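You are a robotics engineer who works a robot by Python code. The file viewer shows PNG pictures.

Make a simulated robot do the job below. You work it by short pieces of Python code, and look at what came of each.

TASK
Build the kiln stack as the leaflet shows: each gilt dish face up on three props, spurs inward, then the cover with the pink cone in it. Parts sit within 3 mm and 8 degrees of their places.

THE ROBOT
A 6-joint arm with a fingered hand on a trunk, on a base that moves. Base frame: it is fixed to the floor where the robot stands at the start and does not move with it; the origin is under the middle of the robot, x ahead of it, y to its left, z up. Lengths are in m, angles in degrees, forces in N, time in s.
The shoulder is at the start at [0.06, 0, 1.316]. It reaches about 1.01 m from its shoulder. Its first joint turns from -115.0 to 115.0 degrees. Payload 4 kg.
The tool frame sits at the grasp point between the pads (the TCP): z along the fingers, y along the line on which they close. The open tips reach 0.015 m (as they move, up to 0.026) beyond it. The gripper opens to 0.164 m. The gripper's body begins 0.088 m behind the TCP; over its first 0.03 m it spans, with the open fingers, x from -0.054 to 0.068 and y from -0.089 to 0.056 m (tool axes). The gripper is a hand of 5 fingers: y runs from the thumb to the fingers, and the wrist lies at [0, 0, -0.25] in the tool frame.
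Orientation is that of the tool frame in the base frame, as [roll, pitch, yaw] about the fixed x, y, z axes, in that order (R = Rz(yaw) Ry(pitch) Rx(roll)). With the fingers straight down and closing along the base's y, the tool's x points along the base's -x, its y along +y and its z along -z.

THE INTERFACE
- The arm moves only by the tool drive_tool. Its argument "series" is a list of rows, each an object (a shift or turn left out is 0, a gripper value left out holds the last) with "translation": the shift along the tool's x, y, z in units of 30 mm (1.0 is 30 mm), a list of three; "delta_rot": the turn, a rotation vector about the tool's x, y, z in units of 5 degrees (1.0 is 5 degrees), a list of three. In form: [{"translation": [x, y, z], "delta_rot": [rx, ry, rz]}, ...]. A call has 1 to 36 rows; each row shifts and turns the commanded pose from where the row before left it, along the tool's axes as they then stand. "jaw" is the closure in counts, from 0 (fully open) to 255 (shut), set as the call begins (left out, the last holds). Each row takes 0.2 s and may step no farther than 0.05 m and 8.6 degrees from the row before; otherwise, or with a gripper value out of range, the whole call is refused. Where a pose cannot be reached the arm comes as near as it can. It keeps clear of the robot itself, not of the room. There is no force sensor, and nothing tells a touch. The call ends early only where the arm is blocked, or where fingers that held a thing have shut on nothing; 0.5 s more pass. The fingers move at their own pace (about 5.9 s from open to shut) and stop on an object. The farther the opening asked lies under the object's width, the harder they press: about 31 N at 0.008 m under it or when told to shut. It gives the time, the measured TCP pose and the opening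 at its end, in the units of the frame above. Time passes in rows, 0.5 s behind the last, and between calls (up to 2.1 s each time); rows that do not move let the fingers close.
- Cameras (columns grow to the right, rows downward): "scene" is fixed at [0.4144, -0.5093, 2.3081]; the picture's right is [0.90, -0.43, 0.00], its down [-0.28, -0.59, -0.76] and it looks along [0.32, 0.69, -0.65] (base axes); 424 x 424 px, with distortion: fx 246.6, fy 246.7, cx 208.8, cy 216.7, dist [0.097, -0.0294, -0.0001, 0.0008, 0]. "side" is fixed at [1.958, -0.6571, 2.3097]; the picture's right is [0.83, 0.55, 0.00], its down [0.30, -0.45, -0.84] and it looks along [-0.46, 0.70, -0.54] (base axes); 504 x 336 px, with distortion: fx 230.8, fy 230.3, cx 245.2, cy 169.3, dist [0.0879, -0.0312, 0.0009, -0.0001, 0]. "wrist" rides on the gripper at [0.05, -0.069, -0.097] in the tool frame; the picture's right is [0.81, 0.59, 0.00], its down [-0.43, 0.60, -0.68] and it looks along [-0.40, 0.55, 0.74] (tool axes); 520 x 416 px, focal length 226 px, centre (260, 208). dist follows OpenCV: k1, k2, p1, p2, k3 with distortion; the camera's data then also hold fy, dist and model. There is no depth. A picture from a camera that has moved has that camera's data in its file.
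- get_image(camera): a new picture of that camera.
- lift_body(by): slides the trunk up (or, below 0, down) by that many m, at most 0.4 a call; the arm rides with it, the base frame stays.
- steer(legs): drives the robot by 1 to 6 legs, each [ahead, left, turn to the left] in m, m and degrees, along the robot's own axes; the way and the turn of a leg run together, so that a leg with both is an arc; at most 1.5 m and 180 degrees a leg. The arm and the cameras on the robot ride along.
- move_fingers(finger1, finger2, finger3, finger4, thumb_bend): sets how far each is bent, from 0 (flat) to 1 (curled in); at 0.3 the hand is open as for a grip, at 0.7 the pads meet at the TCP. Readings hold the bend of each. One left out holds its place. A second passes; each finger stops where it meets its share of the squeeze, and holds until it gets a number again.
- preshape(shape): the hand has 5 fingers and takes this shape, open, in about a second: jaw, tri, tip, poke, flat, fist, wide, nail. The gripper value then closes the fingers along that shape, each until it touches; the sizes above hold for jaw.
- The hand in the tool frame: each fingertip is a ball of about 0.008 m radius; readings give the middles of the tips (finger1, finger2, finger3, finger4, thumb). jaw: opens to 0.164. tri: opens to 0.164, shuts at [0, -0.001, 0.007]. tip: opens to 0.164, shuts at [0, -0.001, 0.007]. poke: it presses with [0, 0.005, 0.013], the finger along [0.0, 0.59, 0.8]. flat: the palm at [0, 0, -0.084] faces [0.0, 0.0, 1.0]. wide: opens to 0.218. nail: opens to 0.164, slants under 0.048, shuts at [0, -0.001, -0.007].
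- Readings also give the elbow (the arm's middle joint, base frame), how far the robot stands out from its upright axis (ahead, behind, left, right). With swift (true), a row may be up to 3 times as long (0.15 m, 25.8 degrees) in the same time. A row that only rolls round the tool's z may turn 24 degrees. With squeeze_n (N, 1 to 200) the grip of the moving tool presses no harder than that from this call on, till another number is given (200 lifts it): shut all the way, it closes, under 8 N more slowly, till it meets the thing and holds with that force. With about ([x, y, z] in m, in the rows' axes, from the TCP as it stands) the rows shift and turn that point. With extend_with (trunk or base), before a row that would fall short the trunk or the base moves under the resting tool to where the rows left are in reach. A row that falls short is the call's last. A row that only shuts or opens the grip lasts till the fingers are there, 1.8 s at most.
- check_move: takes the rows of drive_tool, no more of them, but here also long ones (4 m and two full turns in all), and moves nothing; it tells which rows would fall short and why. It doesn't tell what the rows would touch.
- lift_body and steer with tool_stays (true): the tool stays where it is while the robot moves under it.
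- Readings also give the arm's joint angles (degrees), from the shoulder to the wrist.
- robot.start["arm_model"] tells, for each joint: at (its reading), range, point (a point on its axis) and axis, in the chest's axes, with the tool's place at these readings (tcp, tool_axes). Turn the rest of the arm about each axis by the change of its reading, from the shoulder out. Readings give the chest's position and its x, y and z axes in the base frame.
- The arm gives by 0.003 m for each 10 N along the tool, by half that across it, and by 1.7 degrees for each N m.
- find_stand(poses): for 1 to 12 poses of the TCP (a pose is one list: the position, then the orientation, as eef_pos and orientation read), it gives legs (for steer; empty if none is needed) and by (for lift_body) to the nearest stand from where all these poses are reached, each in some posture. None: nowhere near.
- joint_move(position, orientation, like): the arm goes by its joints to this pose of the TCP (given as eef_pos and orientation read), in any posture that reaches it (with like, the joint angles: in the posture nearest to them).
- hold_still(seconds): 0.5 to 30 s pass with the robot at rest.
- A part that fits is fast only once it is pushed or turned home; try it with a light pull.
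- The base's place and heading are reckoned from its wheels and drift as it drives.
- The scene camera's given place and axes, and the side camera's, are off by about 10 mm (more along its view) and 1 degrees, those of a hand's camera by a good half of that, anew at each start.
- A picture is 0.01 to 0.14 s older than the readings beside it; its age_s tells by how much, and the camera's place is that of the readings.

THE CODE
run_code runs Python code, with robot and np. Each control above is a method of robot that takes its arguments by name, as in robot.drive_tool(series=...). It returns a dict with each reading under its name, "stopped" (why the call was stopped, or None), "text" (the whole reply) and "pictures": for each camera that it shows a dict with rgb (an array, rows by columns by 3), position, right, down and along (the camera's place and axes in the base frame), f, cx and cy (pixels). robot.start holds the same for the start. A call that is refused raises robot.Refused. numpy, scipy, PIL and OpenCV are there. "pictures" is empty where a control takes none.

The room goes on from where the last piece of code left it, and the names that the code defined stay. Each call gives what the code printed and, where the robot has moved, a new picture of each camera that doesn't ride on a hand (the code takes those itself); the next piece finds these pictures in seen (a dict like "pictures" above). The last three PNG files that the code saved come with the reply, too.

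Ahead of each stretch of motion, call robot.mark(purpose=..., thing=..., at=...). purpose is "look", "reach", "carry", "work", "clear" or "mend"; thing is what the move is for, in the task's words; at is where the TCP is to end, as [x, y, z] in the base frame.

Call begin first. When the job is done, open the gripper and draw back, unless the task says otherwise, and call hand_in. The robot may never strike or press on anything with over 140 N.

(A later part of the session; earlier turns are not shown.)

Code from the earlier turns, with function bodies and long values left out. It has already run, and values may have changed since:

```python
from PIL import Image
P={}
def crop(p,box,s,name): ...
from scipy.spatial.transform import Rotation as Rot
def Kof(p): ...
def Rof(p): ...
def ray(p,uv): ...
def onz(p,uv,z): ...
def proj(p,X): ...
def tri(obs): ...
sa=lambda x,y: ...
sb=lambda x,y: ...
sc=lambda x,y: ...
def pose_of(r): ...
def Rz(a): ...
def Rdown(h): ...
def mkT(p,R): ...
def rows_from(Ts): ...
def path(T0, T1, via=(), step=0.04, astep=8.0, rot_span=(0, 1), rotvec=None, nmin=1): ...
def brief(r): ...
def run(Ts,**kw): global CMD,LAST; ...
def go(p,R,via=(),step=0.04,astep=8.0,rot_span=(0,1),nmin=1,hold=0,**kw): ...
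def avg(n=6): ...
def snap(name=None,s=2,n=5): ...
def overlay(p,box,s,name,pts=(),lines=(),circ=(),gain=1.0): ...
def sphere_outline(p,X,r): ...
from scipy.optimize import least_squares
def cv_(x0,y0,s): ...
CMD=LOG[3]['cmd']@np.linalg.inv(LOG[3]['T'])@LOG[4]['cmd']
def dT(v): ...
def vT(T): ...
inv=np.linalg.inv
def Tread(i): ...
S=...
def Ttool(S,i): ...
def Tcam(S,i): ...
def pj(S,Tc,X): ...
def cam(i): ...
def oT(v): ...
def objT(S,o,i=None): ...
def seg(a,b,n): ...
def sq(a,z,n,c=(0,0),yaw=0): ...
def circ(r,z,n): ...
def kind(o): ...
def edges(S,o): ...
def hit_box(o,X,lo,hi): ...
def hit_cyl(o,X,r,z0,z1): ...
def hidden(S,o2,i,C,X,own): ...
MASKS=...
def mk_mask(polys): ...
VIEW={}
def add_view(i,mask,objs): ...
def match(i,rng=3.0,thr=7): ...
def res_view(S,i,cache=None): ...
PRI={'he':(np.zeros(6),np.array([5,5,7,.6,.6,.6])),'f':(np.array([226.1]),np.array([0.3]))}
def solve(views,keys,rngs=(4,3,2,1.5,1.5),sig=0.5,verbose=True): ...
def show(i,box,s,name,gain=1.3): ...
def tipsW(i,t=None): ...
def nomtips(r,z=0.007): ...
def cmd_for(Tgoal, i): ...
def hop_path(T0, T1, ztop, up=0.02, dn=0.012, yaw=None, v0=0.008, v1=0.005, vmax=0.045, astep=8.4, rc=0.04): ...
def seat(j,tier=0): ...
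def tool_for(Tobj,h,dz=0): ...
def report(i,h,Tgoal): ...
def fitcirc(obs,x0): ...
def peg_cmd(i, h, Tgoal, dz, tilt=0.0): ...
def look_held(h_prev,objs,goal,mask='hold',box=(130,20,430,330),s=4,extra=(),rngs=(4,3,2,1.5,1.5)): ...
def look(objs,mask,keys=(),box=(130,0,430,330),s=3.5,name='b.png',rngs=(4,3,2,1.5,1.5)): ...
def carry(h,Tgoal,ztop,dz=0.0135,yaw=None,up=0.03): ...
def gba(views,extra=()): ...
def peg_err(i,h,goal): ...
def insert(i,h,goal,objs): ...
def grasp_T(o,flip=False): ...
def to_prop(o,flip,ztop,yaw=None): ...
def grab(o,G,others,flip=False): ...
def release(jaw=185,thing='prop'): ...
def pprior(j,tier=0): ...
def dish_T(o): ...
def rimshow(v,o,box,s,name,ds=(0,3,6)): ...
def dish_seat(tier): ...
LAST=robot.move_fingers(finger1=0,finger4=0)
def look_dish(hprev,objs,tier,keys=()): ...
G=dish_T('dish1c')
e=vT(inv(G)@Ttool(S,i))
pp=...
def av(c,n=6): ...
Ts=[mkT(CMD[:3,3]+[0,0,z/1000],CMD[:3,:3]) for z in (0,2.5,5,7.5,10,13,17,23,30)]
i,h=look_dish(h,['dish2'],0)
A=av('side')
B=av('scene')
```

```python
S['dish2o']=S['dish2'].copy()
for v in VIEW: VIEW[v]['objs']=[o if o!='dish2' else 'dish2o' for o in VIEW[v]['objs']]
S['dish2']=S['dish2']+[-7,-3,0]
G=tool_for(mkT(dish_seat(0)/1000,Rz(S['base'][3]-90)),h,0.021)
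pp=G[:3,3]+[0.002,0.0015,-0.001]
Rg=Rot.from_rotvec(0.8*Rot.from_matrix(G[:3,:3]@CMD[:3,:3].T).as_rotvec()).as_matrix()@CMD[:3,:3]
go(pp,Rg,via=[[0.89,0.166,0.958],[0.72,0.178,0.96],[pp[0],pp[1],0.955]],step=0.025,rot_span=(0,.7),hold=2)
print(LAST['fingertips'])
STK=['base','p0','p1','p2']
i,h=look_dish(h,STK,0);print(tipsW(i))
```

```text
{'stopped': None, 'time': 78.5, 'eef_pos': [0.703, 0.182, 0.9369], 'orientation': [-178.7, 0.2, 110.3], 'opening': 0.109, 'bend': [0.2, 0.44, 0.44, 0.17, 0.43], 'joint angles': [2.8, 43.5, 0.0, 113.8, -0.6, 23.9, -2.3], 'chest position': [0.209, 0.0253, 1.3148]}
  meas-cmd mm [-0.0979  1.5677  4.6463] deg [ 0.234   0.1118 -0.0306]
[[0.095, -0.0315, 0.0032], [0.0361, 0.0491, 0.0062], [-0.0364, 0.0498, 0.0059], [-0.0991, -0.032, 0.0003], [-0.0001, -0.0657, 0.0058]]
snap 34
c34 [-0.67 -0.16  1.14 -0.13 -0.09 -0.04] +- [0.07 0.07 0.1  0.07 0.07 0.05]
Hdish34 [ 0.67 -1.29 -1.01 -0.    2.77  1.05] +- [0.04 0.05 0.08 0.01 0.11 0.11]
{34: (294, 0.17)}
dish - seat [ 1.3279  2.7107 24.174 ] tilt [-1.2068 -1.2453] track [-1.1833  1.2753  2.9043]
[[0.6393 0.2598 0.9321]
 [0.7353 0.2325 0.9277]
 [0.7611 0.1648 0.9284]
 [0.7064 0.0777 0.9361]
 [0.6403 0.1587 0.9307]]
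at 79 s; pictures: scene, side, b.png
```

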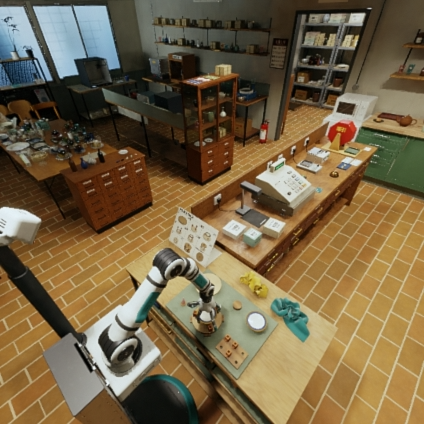

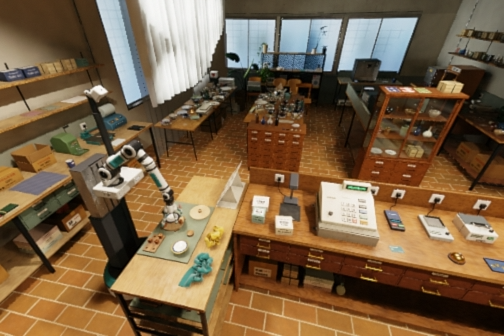

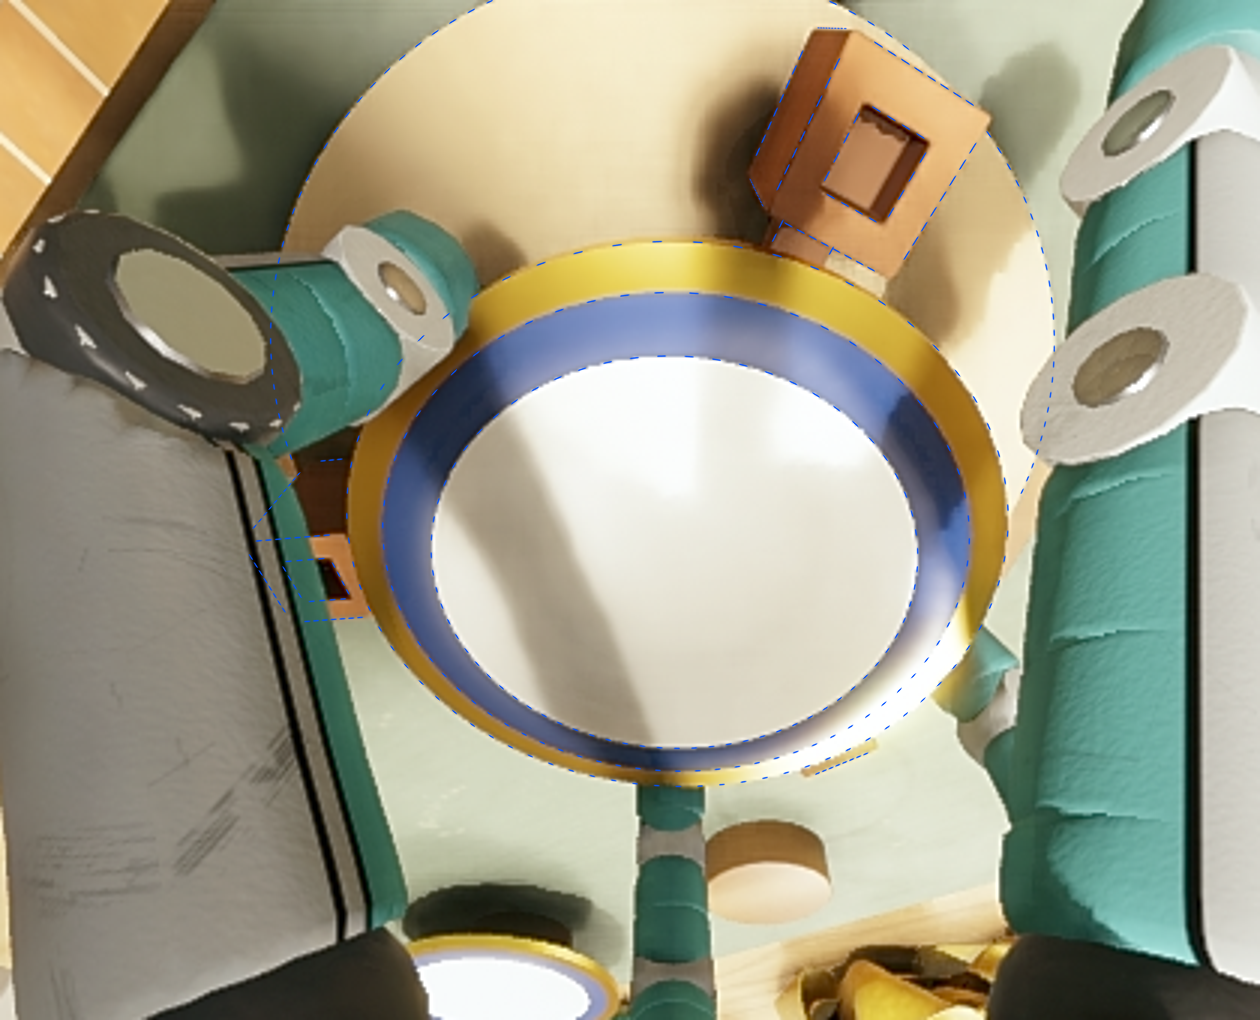

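```python
o_,d_=ray(cam(i),cv_(40,0,3)(768,893));t_=((S['dish1'][:2]/1000-o_[:2])@d_[:2])/(d_[:2]@d_[:2]);print('pedestal top',o_+t_*d_)
def dish_cmd(i,h,goal,dz,tilt=0):
    To=objT(S,h,i);rv=np.cross(To[:3,2],[0,0,1])*tilt;D=Rot.from_rotvec(rv).as_matrix();Tn=Ttool(S,i)
    return cmd_for(mkT(goal/1000+[0,0,dz]+D@(Tn[:3,3]-To[:3,3]),D@Tn[:3,:3]),i)
pp,RR=dish_cmd(i,h,dish_seat(0),0.019,1.0)
go(pp,RR,via=[[pp[0],pp[1],CMD[2,3]]],step=0.004)
i,h=look_dish(h,STK,0)
```

```text
pedestal top [0.9063 0.1695 0.8906]
{'stopped': None, 'time': 79.3, 'eef_pos': [0.7017, 0.1797, 0.9287], 'orientation': [-177.0, 1.1, 110.5], 'opening': 0.1078, 'bend': [0.2, 0.44, 0.44, 0.17, 0.43], 'joint angles': [2.6, 44.8, 0.0, 112.5, -3.0, 25.7, 0.1], 'chest position': [0.2093, 0.0254, 1.3148]}
  meas-cmd mm [-0.0901  1.9577  1.6652] deg [0.0443 0.1862 0.1436]
snap 35
c35 [-0.58 -1.09 -0.88 -0.07 -0.02  0.14] +- [0.05 0.05 0.1  0.06 0.08 0.04]
Hdish35 [ 0.66 -1.07 -0.52  0.    3.29  0.49] +- [0.04 0.05 0.08 0.01 0.11 0.11]
{35: (296, 0.16)}
dish - seat [ 0.2929 -0.4207 19.7492] tilt [-0.584   0.5219] track [-1.1115  0.7499  3.1704]
at 79 s; pictures: scene, side, b.png
```

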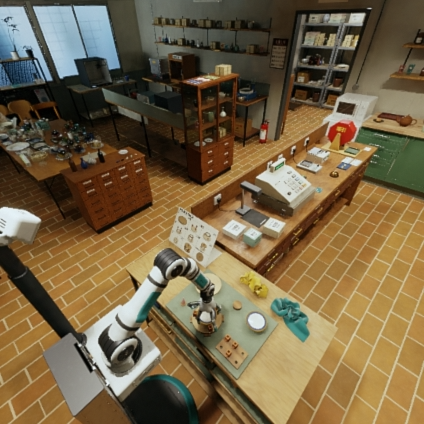

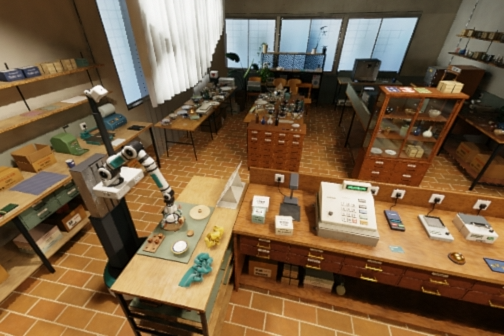

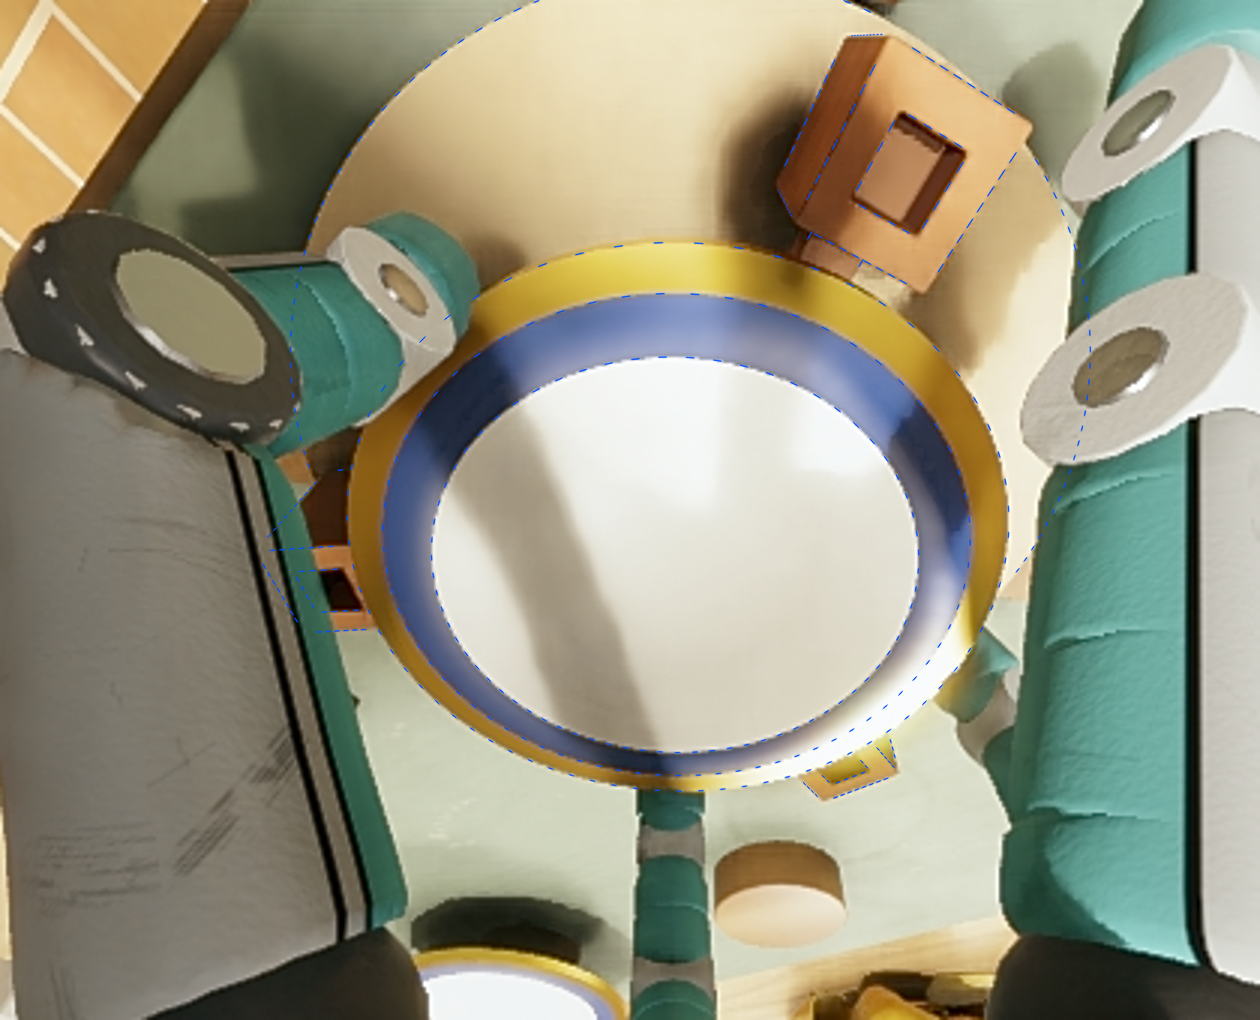

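```python
pp,RR=dish_cmd(i,h,dish_seat(0),0.009)
go(pp,CMD[:3,:3],step=0.004)
hp=h;i,h=look_dish(h,STK,0)
e=objT(S,h,i)[:3,3]*1000-dish_seat(0)
if e[2]<10.6 and abs(S[h][2]-S[hp][2])<0.9:
    pp,RR=dish_cmd(i,h,dish_seat(0),-0.0005)
    go(pp,CMD[:3,:3],step=0.0035)
    i,h=look_dish(h,STK,0);print(tipsW(i))
```

```text
{'stopped': None, 'time': 80.5, 'eef_pos': [0.6994, 0.1774, 0.9187], 'orientation': [-177.0, 1.2, 110.4], 'opening': 0.0975, 'bend': [0.2, 0.48, 0.48, 0.17, 0.45], 'joint angles': [2.7, 46.4, 0.0, 111.9, -3.1, 24.5, 0.1], 'chest position': [0.209, 0.0253, 1.3148]}
  meas-cmd mm [-2.0972 -0.763   2.4144] deg [-0.0493  0.1513  0.0435]
snap 36
c36 [-0.78  1.08 -0.52 -0.1  -0.03 -0.05] +- [0.04 0.06 0.09 0.06 0.09 0.06]
Hdish36 [ 0.63 -1.49  0.27  0.    4.18  0.48] +- [0.1  0.14 0.22 0.01 0.38 0.29]
{36: (158, 0.29)}
dish - seat [ 0.1043 -1.2085  9.1417] tilt [-1.495   0.2607] track [-0.6334 -0.3632  2.5025]
{'stopped': None, 'time': 82.0, 'eef_pos': [0.7001, 0.1804, 0.9104], 'orientation': [-177.4, 1.2, 110.4], 'opening': 0.0973, 'bend': [0.2, 0.48, 0.48, 0.17, 0.45], 'joint angles': [2.4, 47.6, 0.0, 111.7, -3.2, 23.2, 0.5], 'chest position': [0.2088, 0.0252, 1.3148]}
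  meas-cmd mm [-1.2929  1.0285  3.7561] deg [ 0.0899 -0.2236  0.0519]
snap 37
c37 [-1.06  0.22 -0.01 -0.08 -0.   -0.02] +- [0.03 0.04 0.08 0.05 0.08 0.04]
Hdish37 [ 0.7  -2.31 -0.42  0.    7.45 -0.08] +- [0.12 0.1  0.21 0.01 0.31 0.35]
{37: (188, 0.25)}
dish - seat [-1.452   0.3193 -0.6812] tilt [-5.0365 -0.5641] track [-1.3152  0.3262  2.9917]
[[0.6374 0.2577 0.9059]
 [0.7281 0.225  0.9027]
 [0.7508 0.1646 0.9042]
 [0.7046 0.0757 0.9127]
 [0.6437 0.1588 0.9065]]
at 82 s; pictures: scene, side, b.png
```

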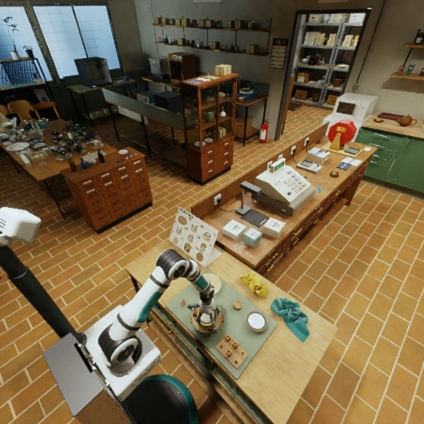

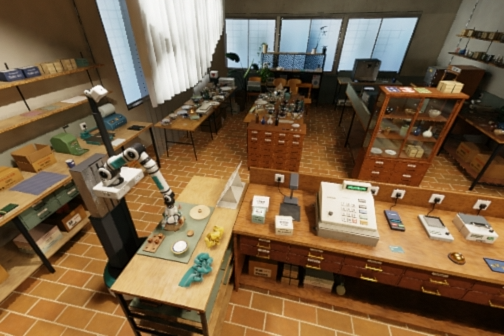

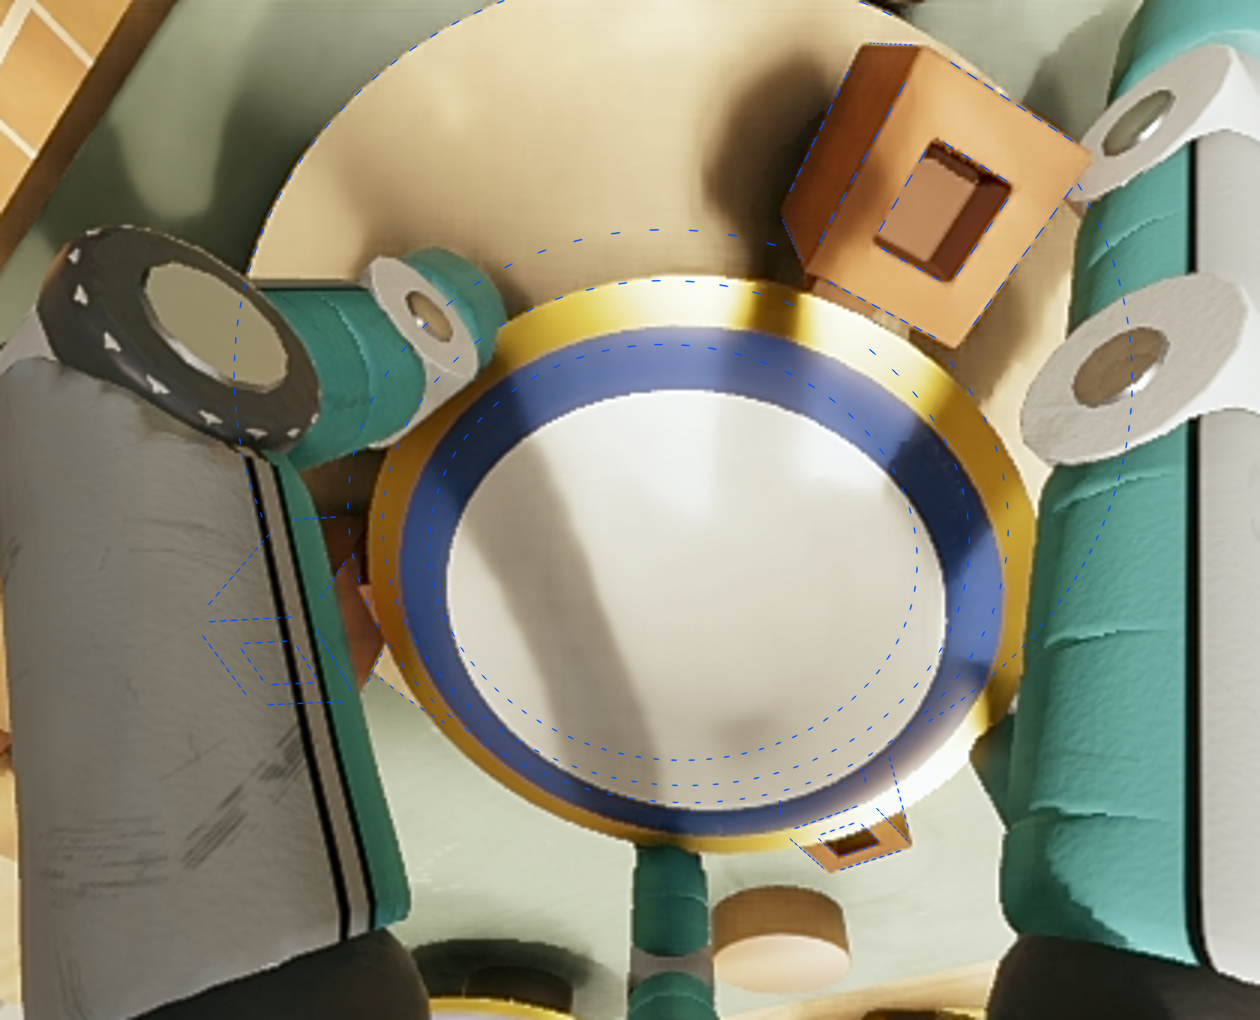

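```python
def fit_dish_pts(i,h,pts,r):
    def f(x):
        S[h]=np.array([x[0],x[1],x[2],0,x[3],x[4]]);T=objT(S,h,i);c=cam(i);out=[]
        for u in pts:
            o,d=ray(c,u);X=o+d*((T[:3,3]-o)@T[:3,2])/(d@T[:3,2]);out.append(np.linalg.norm(X-T[:3,3])*1000-r)
        return out
    s=least_squares(f,S[h][[0,1,2,4,5]]);f(s.x);PRI[h]=(S[h].copy(),np.array([10,10,10,.01,5,5]));print(S[h],s.fun)
u=cv_(40,0,3)
fit_dish_pts(i,h,[u(*q) for q in [(448,585),(680,391),(946,620),(700,810),(510,450),(880,465),(890,748)]],45.1)
solve([i],['c%d'%i,h]);show(i,(0,0,520,416),2.5,'b.png',gain=1.1)
print('dish - seat',objT(S,h,i)[:3,3]*1000-dish_seat(0),'tilt',np.degrees(objT(S,h,i)[:2,2]))
S['Hdish36']=S[h].copy();PRI['Hdish36']=PRI[h];solve([36],['c36','Hdish36']);show(36,(0,0,520,416),2.5,'a.png',gain=1.1)
print('dish - seat',objT(S,'Hdish36',36)[:3,3]*1000-dish_seat(0),'tilt',np.degrees(objT(S,'Hdish36',36)[:2,2]))
print(LAST['fingertips'])
A=av('side');B=av('scene')
Image.fromarray(np.hstack([A[195:245,150:200],B[288:338,183:233]])).resize((1400,700),Image.BICUBIC).save('c.png')
```

```text
[ 0.4029  2.6988  8.2285  0.     11.9504  2.2338] [ 0.0284 -0.1618 -0.3153 -0.0578  0.0206  0.2979  0.1824]
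c37 [-1.06  0.21 -0.04 -0.1   0.01 -0.02] +- [0.04 0.04 0.09 0.05 0.08 0.05]
Hdish37 [ 0.46  2.66  7.97  0.   11.37  1.43] +- [0.04 0.05 0.08 0.01 0.11 0.11]
{37: (293, 0.16)}
dish - seat [3.4046 2.5491 7.5121] tilt [-8.1713 -3.3538]
c36 [-0.8   1.07 -0.47 -0.09 -0.04 -0.03] +- [0.05 0.07 0.12 0.08 0.09 0.07]
Hdish36 [ 0.36  2.85  7.28  0.   10.5   0.37] +- [0.04 0.05 0.08 0.01 0.11 0.11]
{36: (278, 0.16)}
dish - seat [ 4.3355  0.7972 15.8678] tilt [-7.4316 -1.826 ]
[[0.095, -0.0315, 0.0032], [0.0328, 0.0423, 0.0044], [-0.0317, 0.0425, 0.0042], [-0.0991, -0.032, 0.0003], [0.0001, -0.0599, 0.0058]]
at 82 s; pictures: b.png, a.png, c.png
```

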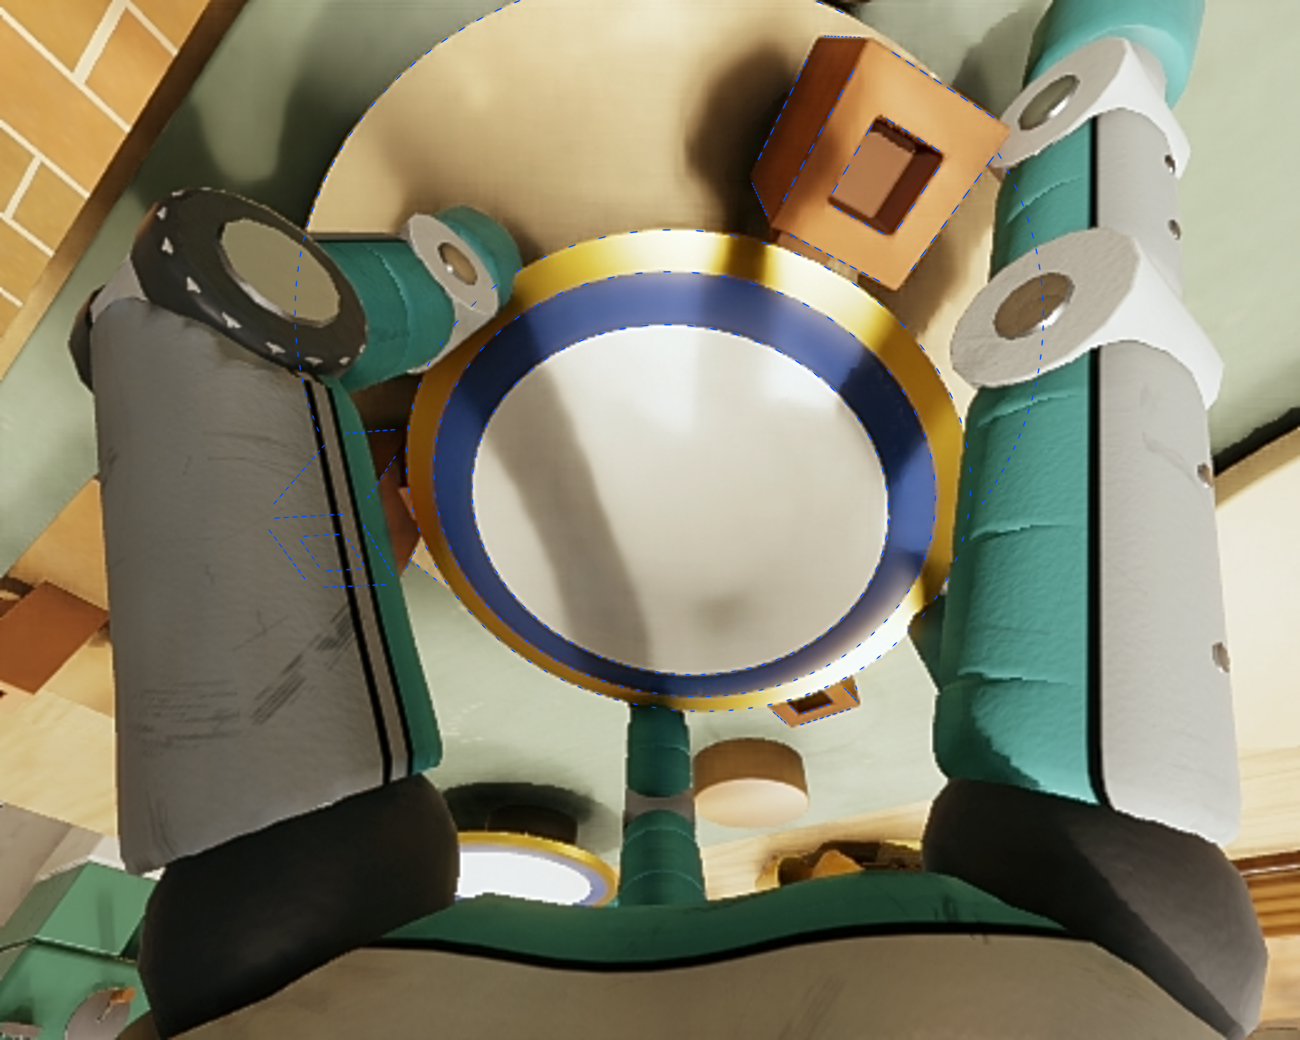

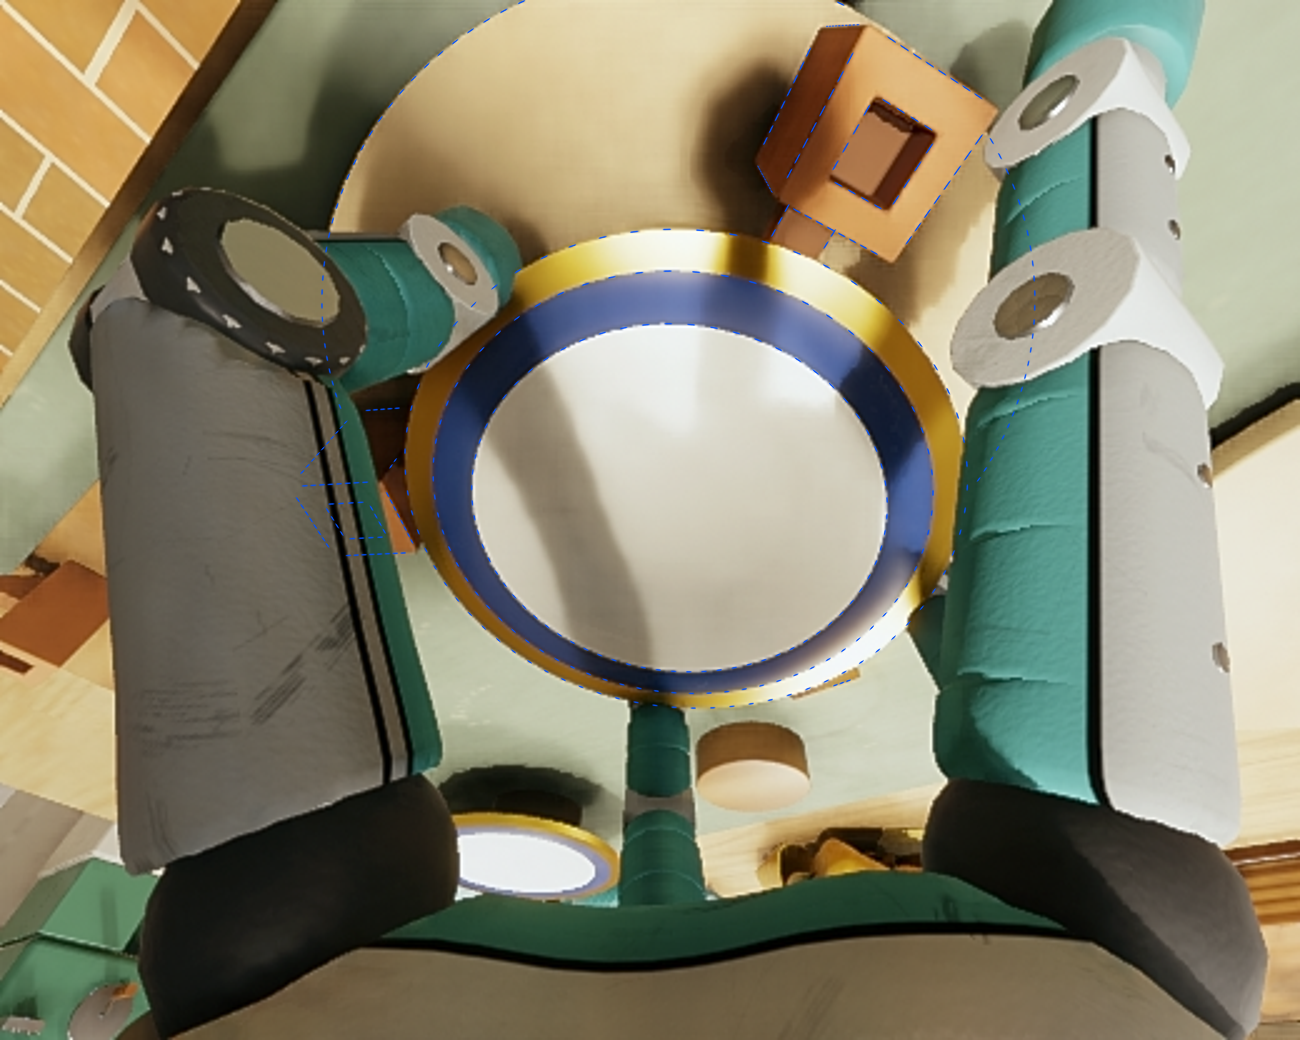

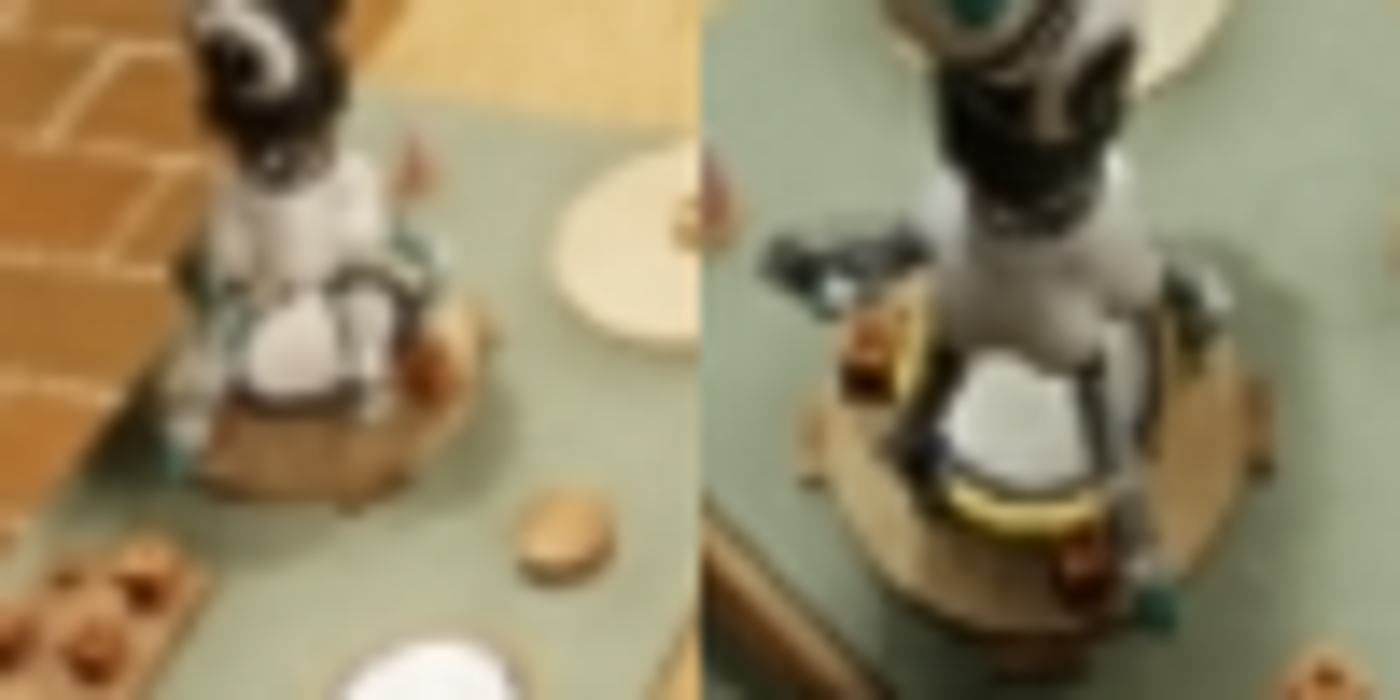

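```python
robot.mark(purpose='mend',thing='gilt dish',at=(CMD[:3,3]+[-0.0036,-0.0025,-0.003]).tolist())
pp,RR=dish_cmd(i,h,dish_seat(0)+[-.2,-.1,0],0.0082)
go(pp,CMD[:3,:3],via=[CMD[:3,3]+[0,0,0.0012]],step=0.003)
MASKS['dhold'][2]=[(70,720),(45,260),(130,145),(250,175),(365,155),(425,205),(400,265),(350,305),(285,325),(360,590),(380,720)]
i,h=look_dish(h,STK,0);print(tipsW(i))
```

```text
{'stopped': None, 'time': 82.6, 'eef_pos': [0.6961, 0.1768, 0.9097], 'orientation': [-177.2, 1.2, 110.4], 'opening': 0.0973, 'bend': [0.2, 0.48, 0.48, 0.17, 0.45], 'joint angles': [2.6, 47.3, 0.0, 112.5, -3.2, 22.9, 0.4], 'chest position': [0.2088, 0.0253, 1.3148]}
  meas-cmd mm [-1.6882  0.0776  2.3682] deg [ 0.0203 -0.0361  0.0477]
snap 38
c38 [ 0.61  0.31 -0.7   0.01 -0.16  0.08] +- [0.04 0.05 0.11 0.06 0.09 0.06]
Hdish38 [ 0.41  2.73  7.98 -0.   11.36  1.46] +- [0.05 0.05 0.09 0.01 0.11 0.12]
{38: (287, 0.22)}
dish - seat [-0.9712  0.5293  7.6176] tilt [-7.9548 -3.0707] track [-2.1704  0.8463  2.4505]
[[0.6344 0.2567 0.9064]
 [0.7237 0.2228 0.9026]
 [0.7463 0.1624 0.9043]
 [0.7    0.0736 0.9134]
 [0.6392 0.1567 0.9069]]
at 83 s; pictures: scene, side, b.png
```

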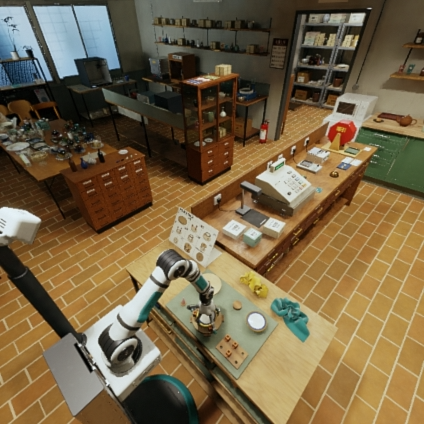

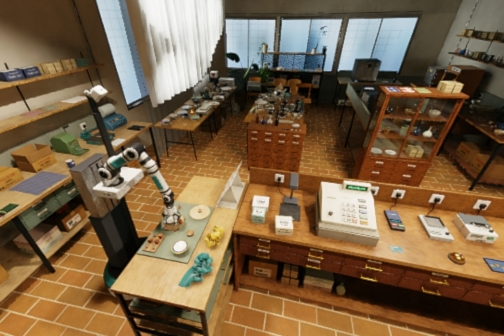

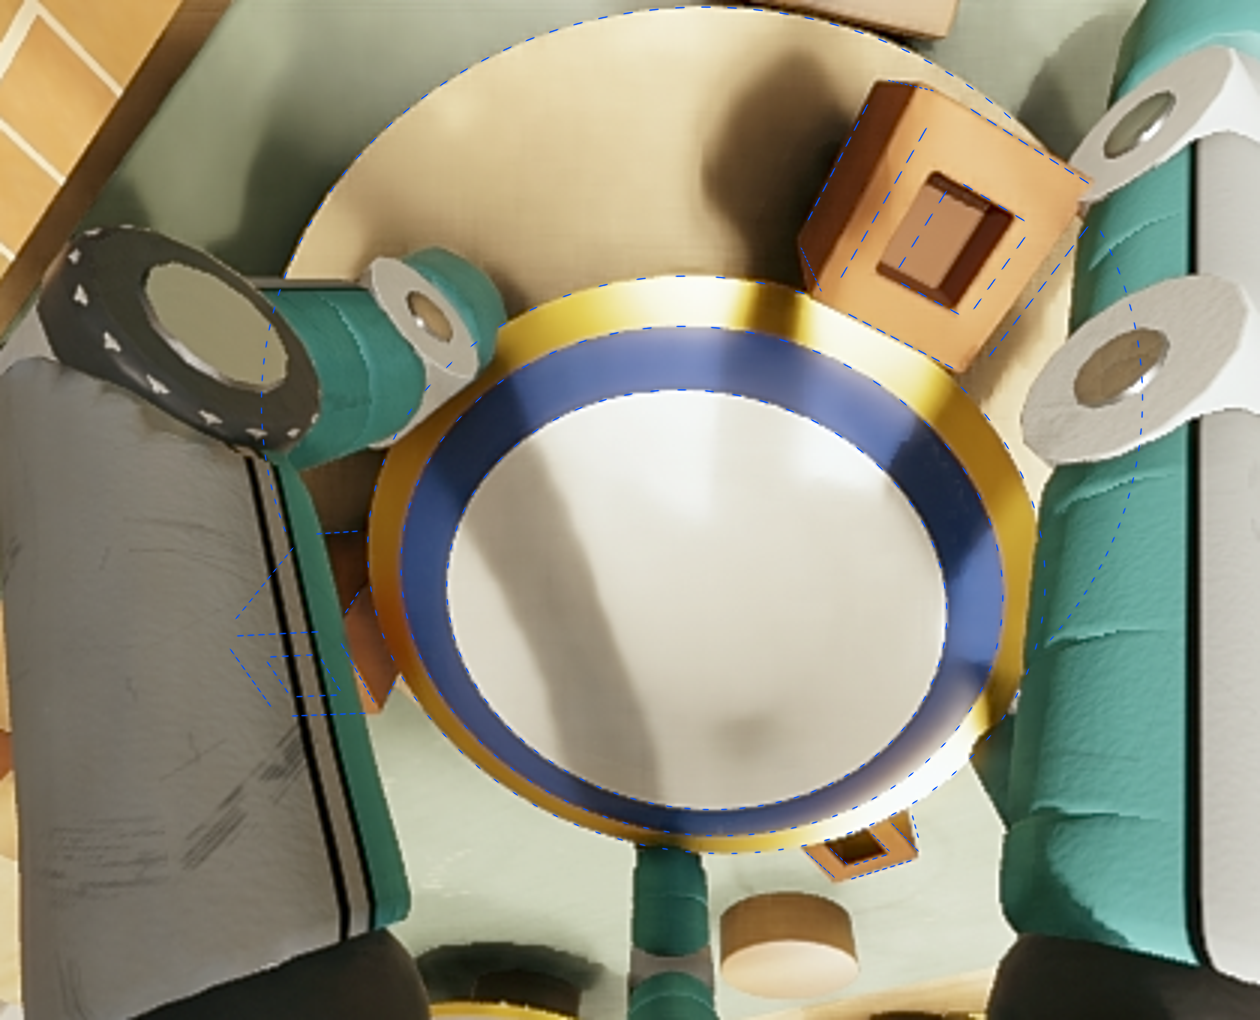

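```python
LAST=robot.move_fingers(finger1=0,finger4=0);brief(LAST);print(LAST['fingertips'])
i,h=look_dish(h,STK,0);print(tipsW(i))
```

```text
{'stopped': None, 'time': 83.6, 'eef_pos': [0.6962, 0.1768, 0.9098], 'orientation': [-177.2, 1.2, 110.4], 'opening': 0.0951, 'bend': [0.11, 0.48, 0.48, 0.13, 0.45], 'joint angles': [2.6, 47.3, 0.0, 112.5, -3.3, 22.8, 0.4], 'chest position': [0.2088, 0.0252, 1.3148]}
[[0.1077, -0.0339, -0.0052], [0.0317, 0.0426, 0.0057], [-0.0324, 0.0432, 0.0069], [-0.1036, -0.0343, -0.0029], [-0.0002, -0.059, 0.0068]]
snap 39
c39 [ 0.78  0.29 -0.77  0.03 -0.08 -0.04] +- [0.04 0.04 0.1  0.05 0.09 0.05]
Hdish39 [ 0.42  3.07  7.97 -0.   11.29  1.46] +- [0.04 0.05 0.08 0.01 0.11 0.11]
{39: (311, 0.18)}
dish - seat [-0.6299  0.7576  7.7534] tilt [-7.8565 -3.1336] track [-2.1478  0.969   2.6082]
[[0.6265 0.267  0.9144]
 [0.7242 0.222  0.9015]
 [0.7471 0.1621 0.9017]
 [0.6998 0.0688 0.9168]
 [0.6402 0.1567 0.906 ]]
at 84 s; pictures: scene, side, b.png
```

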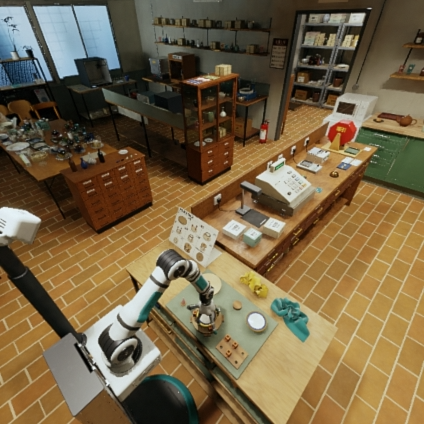

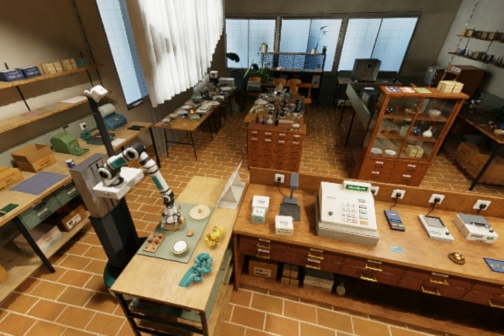

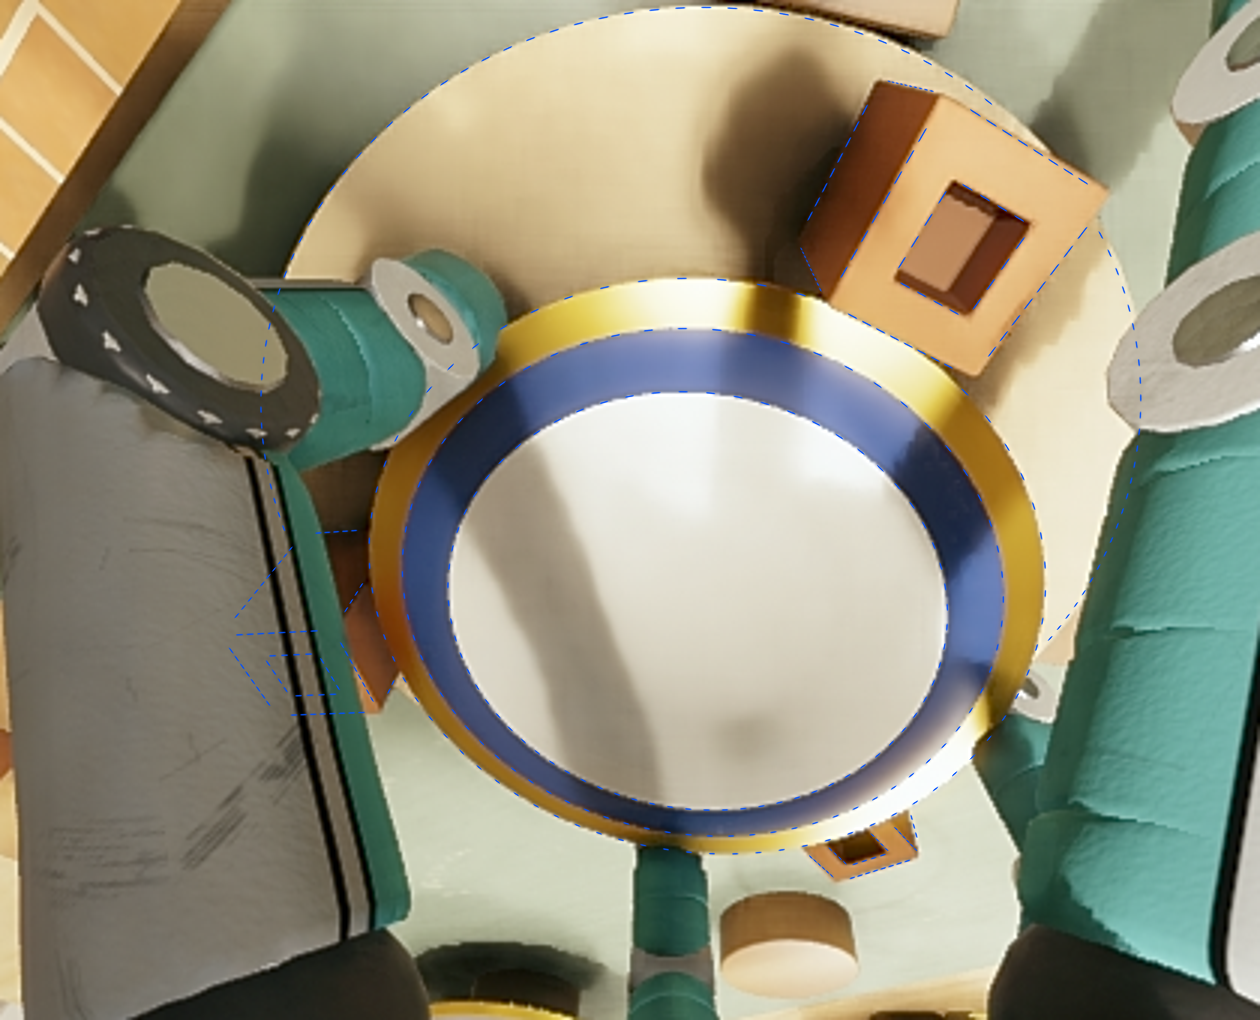

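```python
pp,RR=dish_cmd(i,h,dish_seat(0),0.0046)
robot.mark(purpose='carry',thing='gilt dish',at=pp.tolist())
go(pp,CMD[:3,:3],step=0.002)
i,h=look_dish(h,STK,0);print(tipsW(i))
LAST=robot.move_fingers(finger2=0.45,finger3=0.45);brief(LAST);print(LAST['fingertips'])
i,h=look_dish(h,STK,0);print(tipsW(i))
```

```text
{'stopped': None, 'time': 84.5, 'eef_pos': [0.6965, 0.1765, 0.9086], 'orientation': [-177.2, 1.1, 110.4], 'opening': 0.0951, 'bend': [0.1, 0.48, 0.48, 0.11, 0.45], 'joint angles': [2.7, 47.6, 0.0, 112.1, -3.0, 22.8, -0.1], 'chest position': [0.2077, 0.0247, 1.3151]}
  meas-cmd mm [-1.9181  0.5352  4.4216] deg [ 0.1141 -0.0013  0.0476]
snap 40
c40 [ 0.72  0.75  0.33  0.01 -0.    0.16] +- [0.03 0.04 0.09 0.05 0.09 0.05]
Hdish40 [ 0.35  3.11  8.1  -0.   11.04  1.46] +- [0.04 0.05 0.08 0.01 0.11 0.11]
{40: (305, 0.17)}
dish - seat [0.6053 0.0933 5.8912] tilt [-7.6228 -3.1602] track [-1.5675  1.0066  3.7805]
[[0.628  0.2665 0.9126]
 [0.7255 0.2224 0.9004]
 [0.7489 0.1616 0.9004]
 [0.7008 0.0654 0.9161]
 [0.6413 0.1562 0.904 ]]
{'stopped': None, 'time': 85.8, 'eef_pos': [0.6976, 0.1774, 0.9088], 'orientation': [-177.5, 0.9, 110.5], 'opening': 0.0979, 'bend': [0.09, 0.46, 0.46, 0.0, 0.45], 'joint angles': [2.8, 47.5, 0.0, 112.2, -2.5, 22.6, -0.6], 'chest position': [0.2079, 0.0248, 1.3151]}
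[[0.1085, -0.0347, -0.0072], [0.035, 0.0461, 0.0065], [-0.0326, 0.0457, 0.0055], [-0.1136, -0.0354, -0.0108], [0.0008, -0.0612, 0.0063]]
snap 41
c41 [ 0.06 -0.59 -0.15 -0.02 -0.02  0.2 ] +- [0.03 0.03 0.08 0.05 0.09 0.05]
Hdish41 [-0.48  3.01  6.51 -0.    9.13  0.9 ] +- [0.04 0.05 0.09 0.01 0.11 0.12]
{41: (310, 0.16)}
dish - seat [0.909  1.1874 4.7591] tilt [-6.2271 -2.3018] track [-0.7961  1.4561  4.2196]
[[0.6278 0.2674 0.9154]
 [0.7285 0.226  0.8994]
 [0.7516 0.1624 0.9014]
 [0.7041 0.059  0.9225]
 [0.6397 0.1569 0.9047]]
at 86 s; pictures: scene, side, b.png
```

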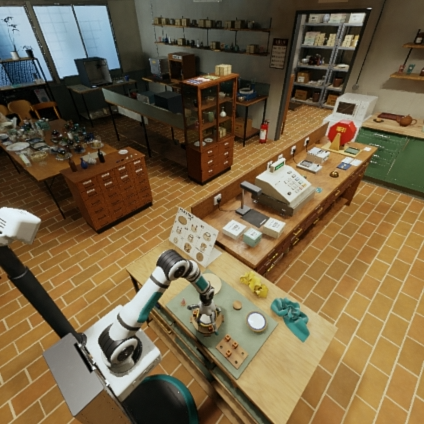

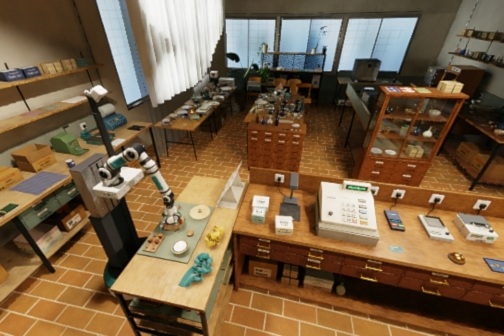

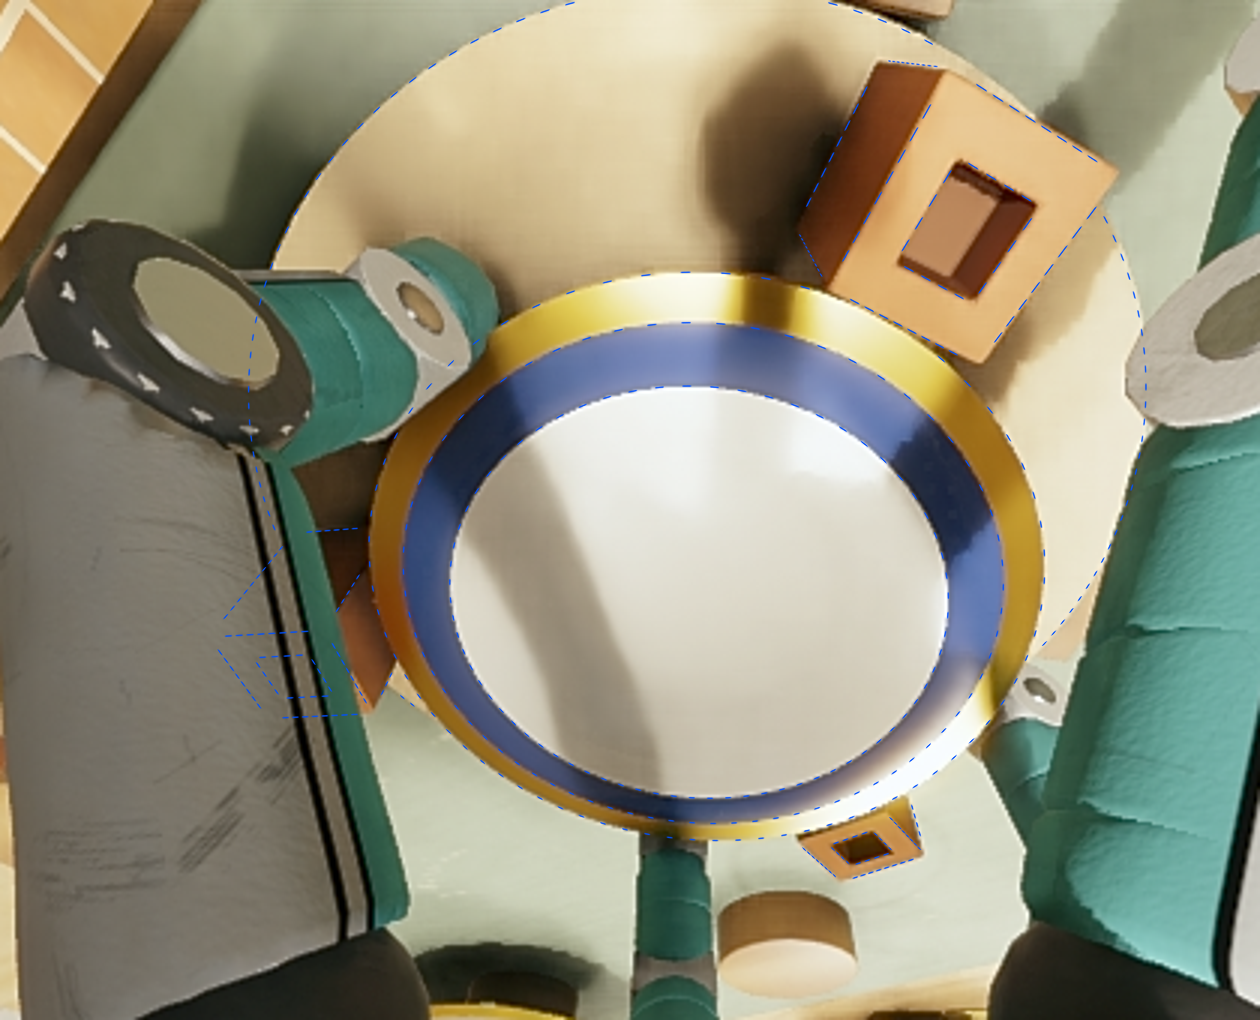

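```python
LAST=robot.move_fingers(finger2=0.415,finger3=0.415);brief(LAST);print(LAST['fingertips'])
robot.mark(purpose='clear',thing='gilt dish',at=CMD[:3,3].tolist())
LAST=robot.move_fingers(finger2=0.36,finger3=0.36,thumb_bend=0.36);brief(LAST);print(LAST['fingertips'])
S['dishA']=np.r_[dish_seat(0),0,0,0];PRI['dishA']=(S['dishA'].copy(),np.array([10,10,10,.01,5,5]))
i=look(STK+['dishA'],'dpre',['dishA','p0','p1','p2'],box=(40,0,460,340),s=3);print(dish_seat(0))
```

```text
{'stopped': None, 'time': 87.1, 'eef_pos': [0.6972, 0.1762, 0.9092], 'orientation': [-177.5, 0.9, 110.3], 'opening': 0.098, 'bend': [0.09, 0.42, 0.41, 0.0, 0.44], 'joint angles': [2.9, 47.5, 0.0, 112.2, -2.6, 22.6, -0.5], 'chest position': [0.2077, 0.0245, 1.3151]}
[[0.1085, -0.0347, -0.0072], [0.0397, 0.0525, 0.0053], [-0.0386, 0.0547, 0.0064], [-0.1127, -0.0359, -0.0106], [-0.0001, -0.0622, 0.0053]]
{'stopped': None, 'time': 88.4, 'eef_pos': [0.6973, 0.1766, 0.9091], 'orientation': [-177.4, 0.9, 110.3], 'opening': 0.103, 'bend': [0.09, 0.37, 0.37, 0.0, 0.37], 'joint angles': [2.8, 47.5, 0.0, 112.3, -2.7, 22.6, -0.4], 'chest position': [0.2078, 0.0247, 1.3151]}
[[0.1085, -0.0347, -0.0072], [0.0468, 0.0601, 0.0046], [-0.0436, 0.0615, 0.0073], [-0.1127, -0.0359, -0.0106], [0.0007, -0.0789, 0.006]]
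snap 42
c42 [-0.39 -0.75  0.39  0.01 -0.08 -0.02] +- [0.09 0.07 0.14 0.09 0.09 0.11]
dishA [700.57 176.29 910.47  -0.     0.1    0.11] +- [0.08 0.11 0.16 0.01 0.13 0.13]
p0 [767.76 202.9  922.27 200.55  -0.04   0.03] +- [0.36 0.18 0.22 0.61 0.14 0.14]
p1 [643.63 224.01 922.49 322.22   0.04  -0.04] +- [0.13 0.16 0.21 0.31 0.12 0.13]
p2 [687.08 106.84 922.12 440.88  -0.01   0.01] +- [0.25 0.26 0.26 0.65 0.15 0.15]
{42: (359, 0.14)}
[699.595  177.9096 910.009 ]
at 88 s; pictures: scene, side, b.png
```

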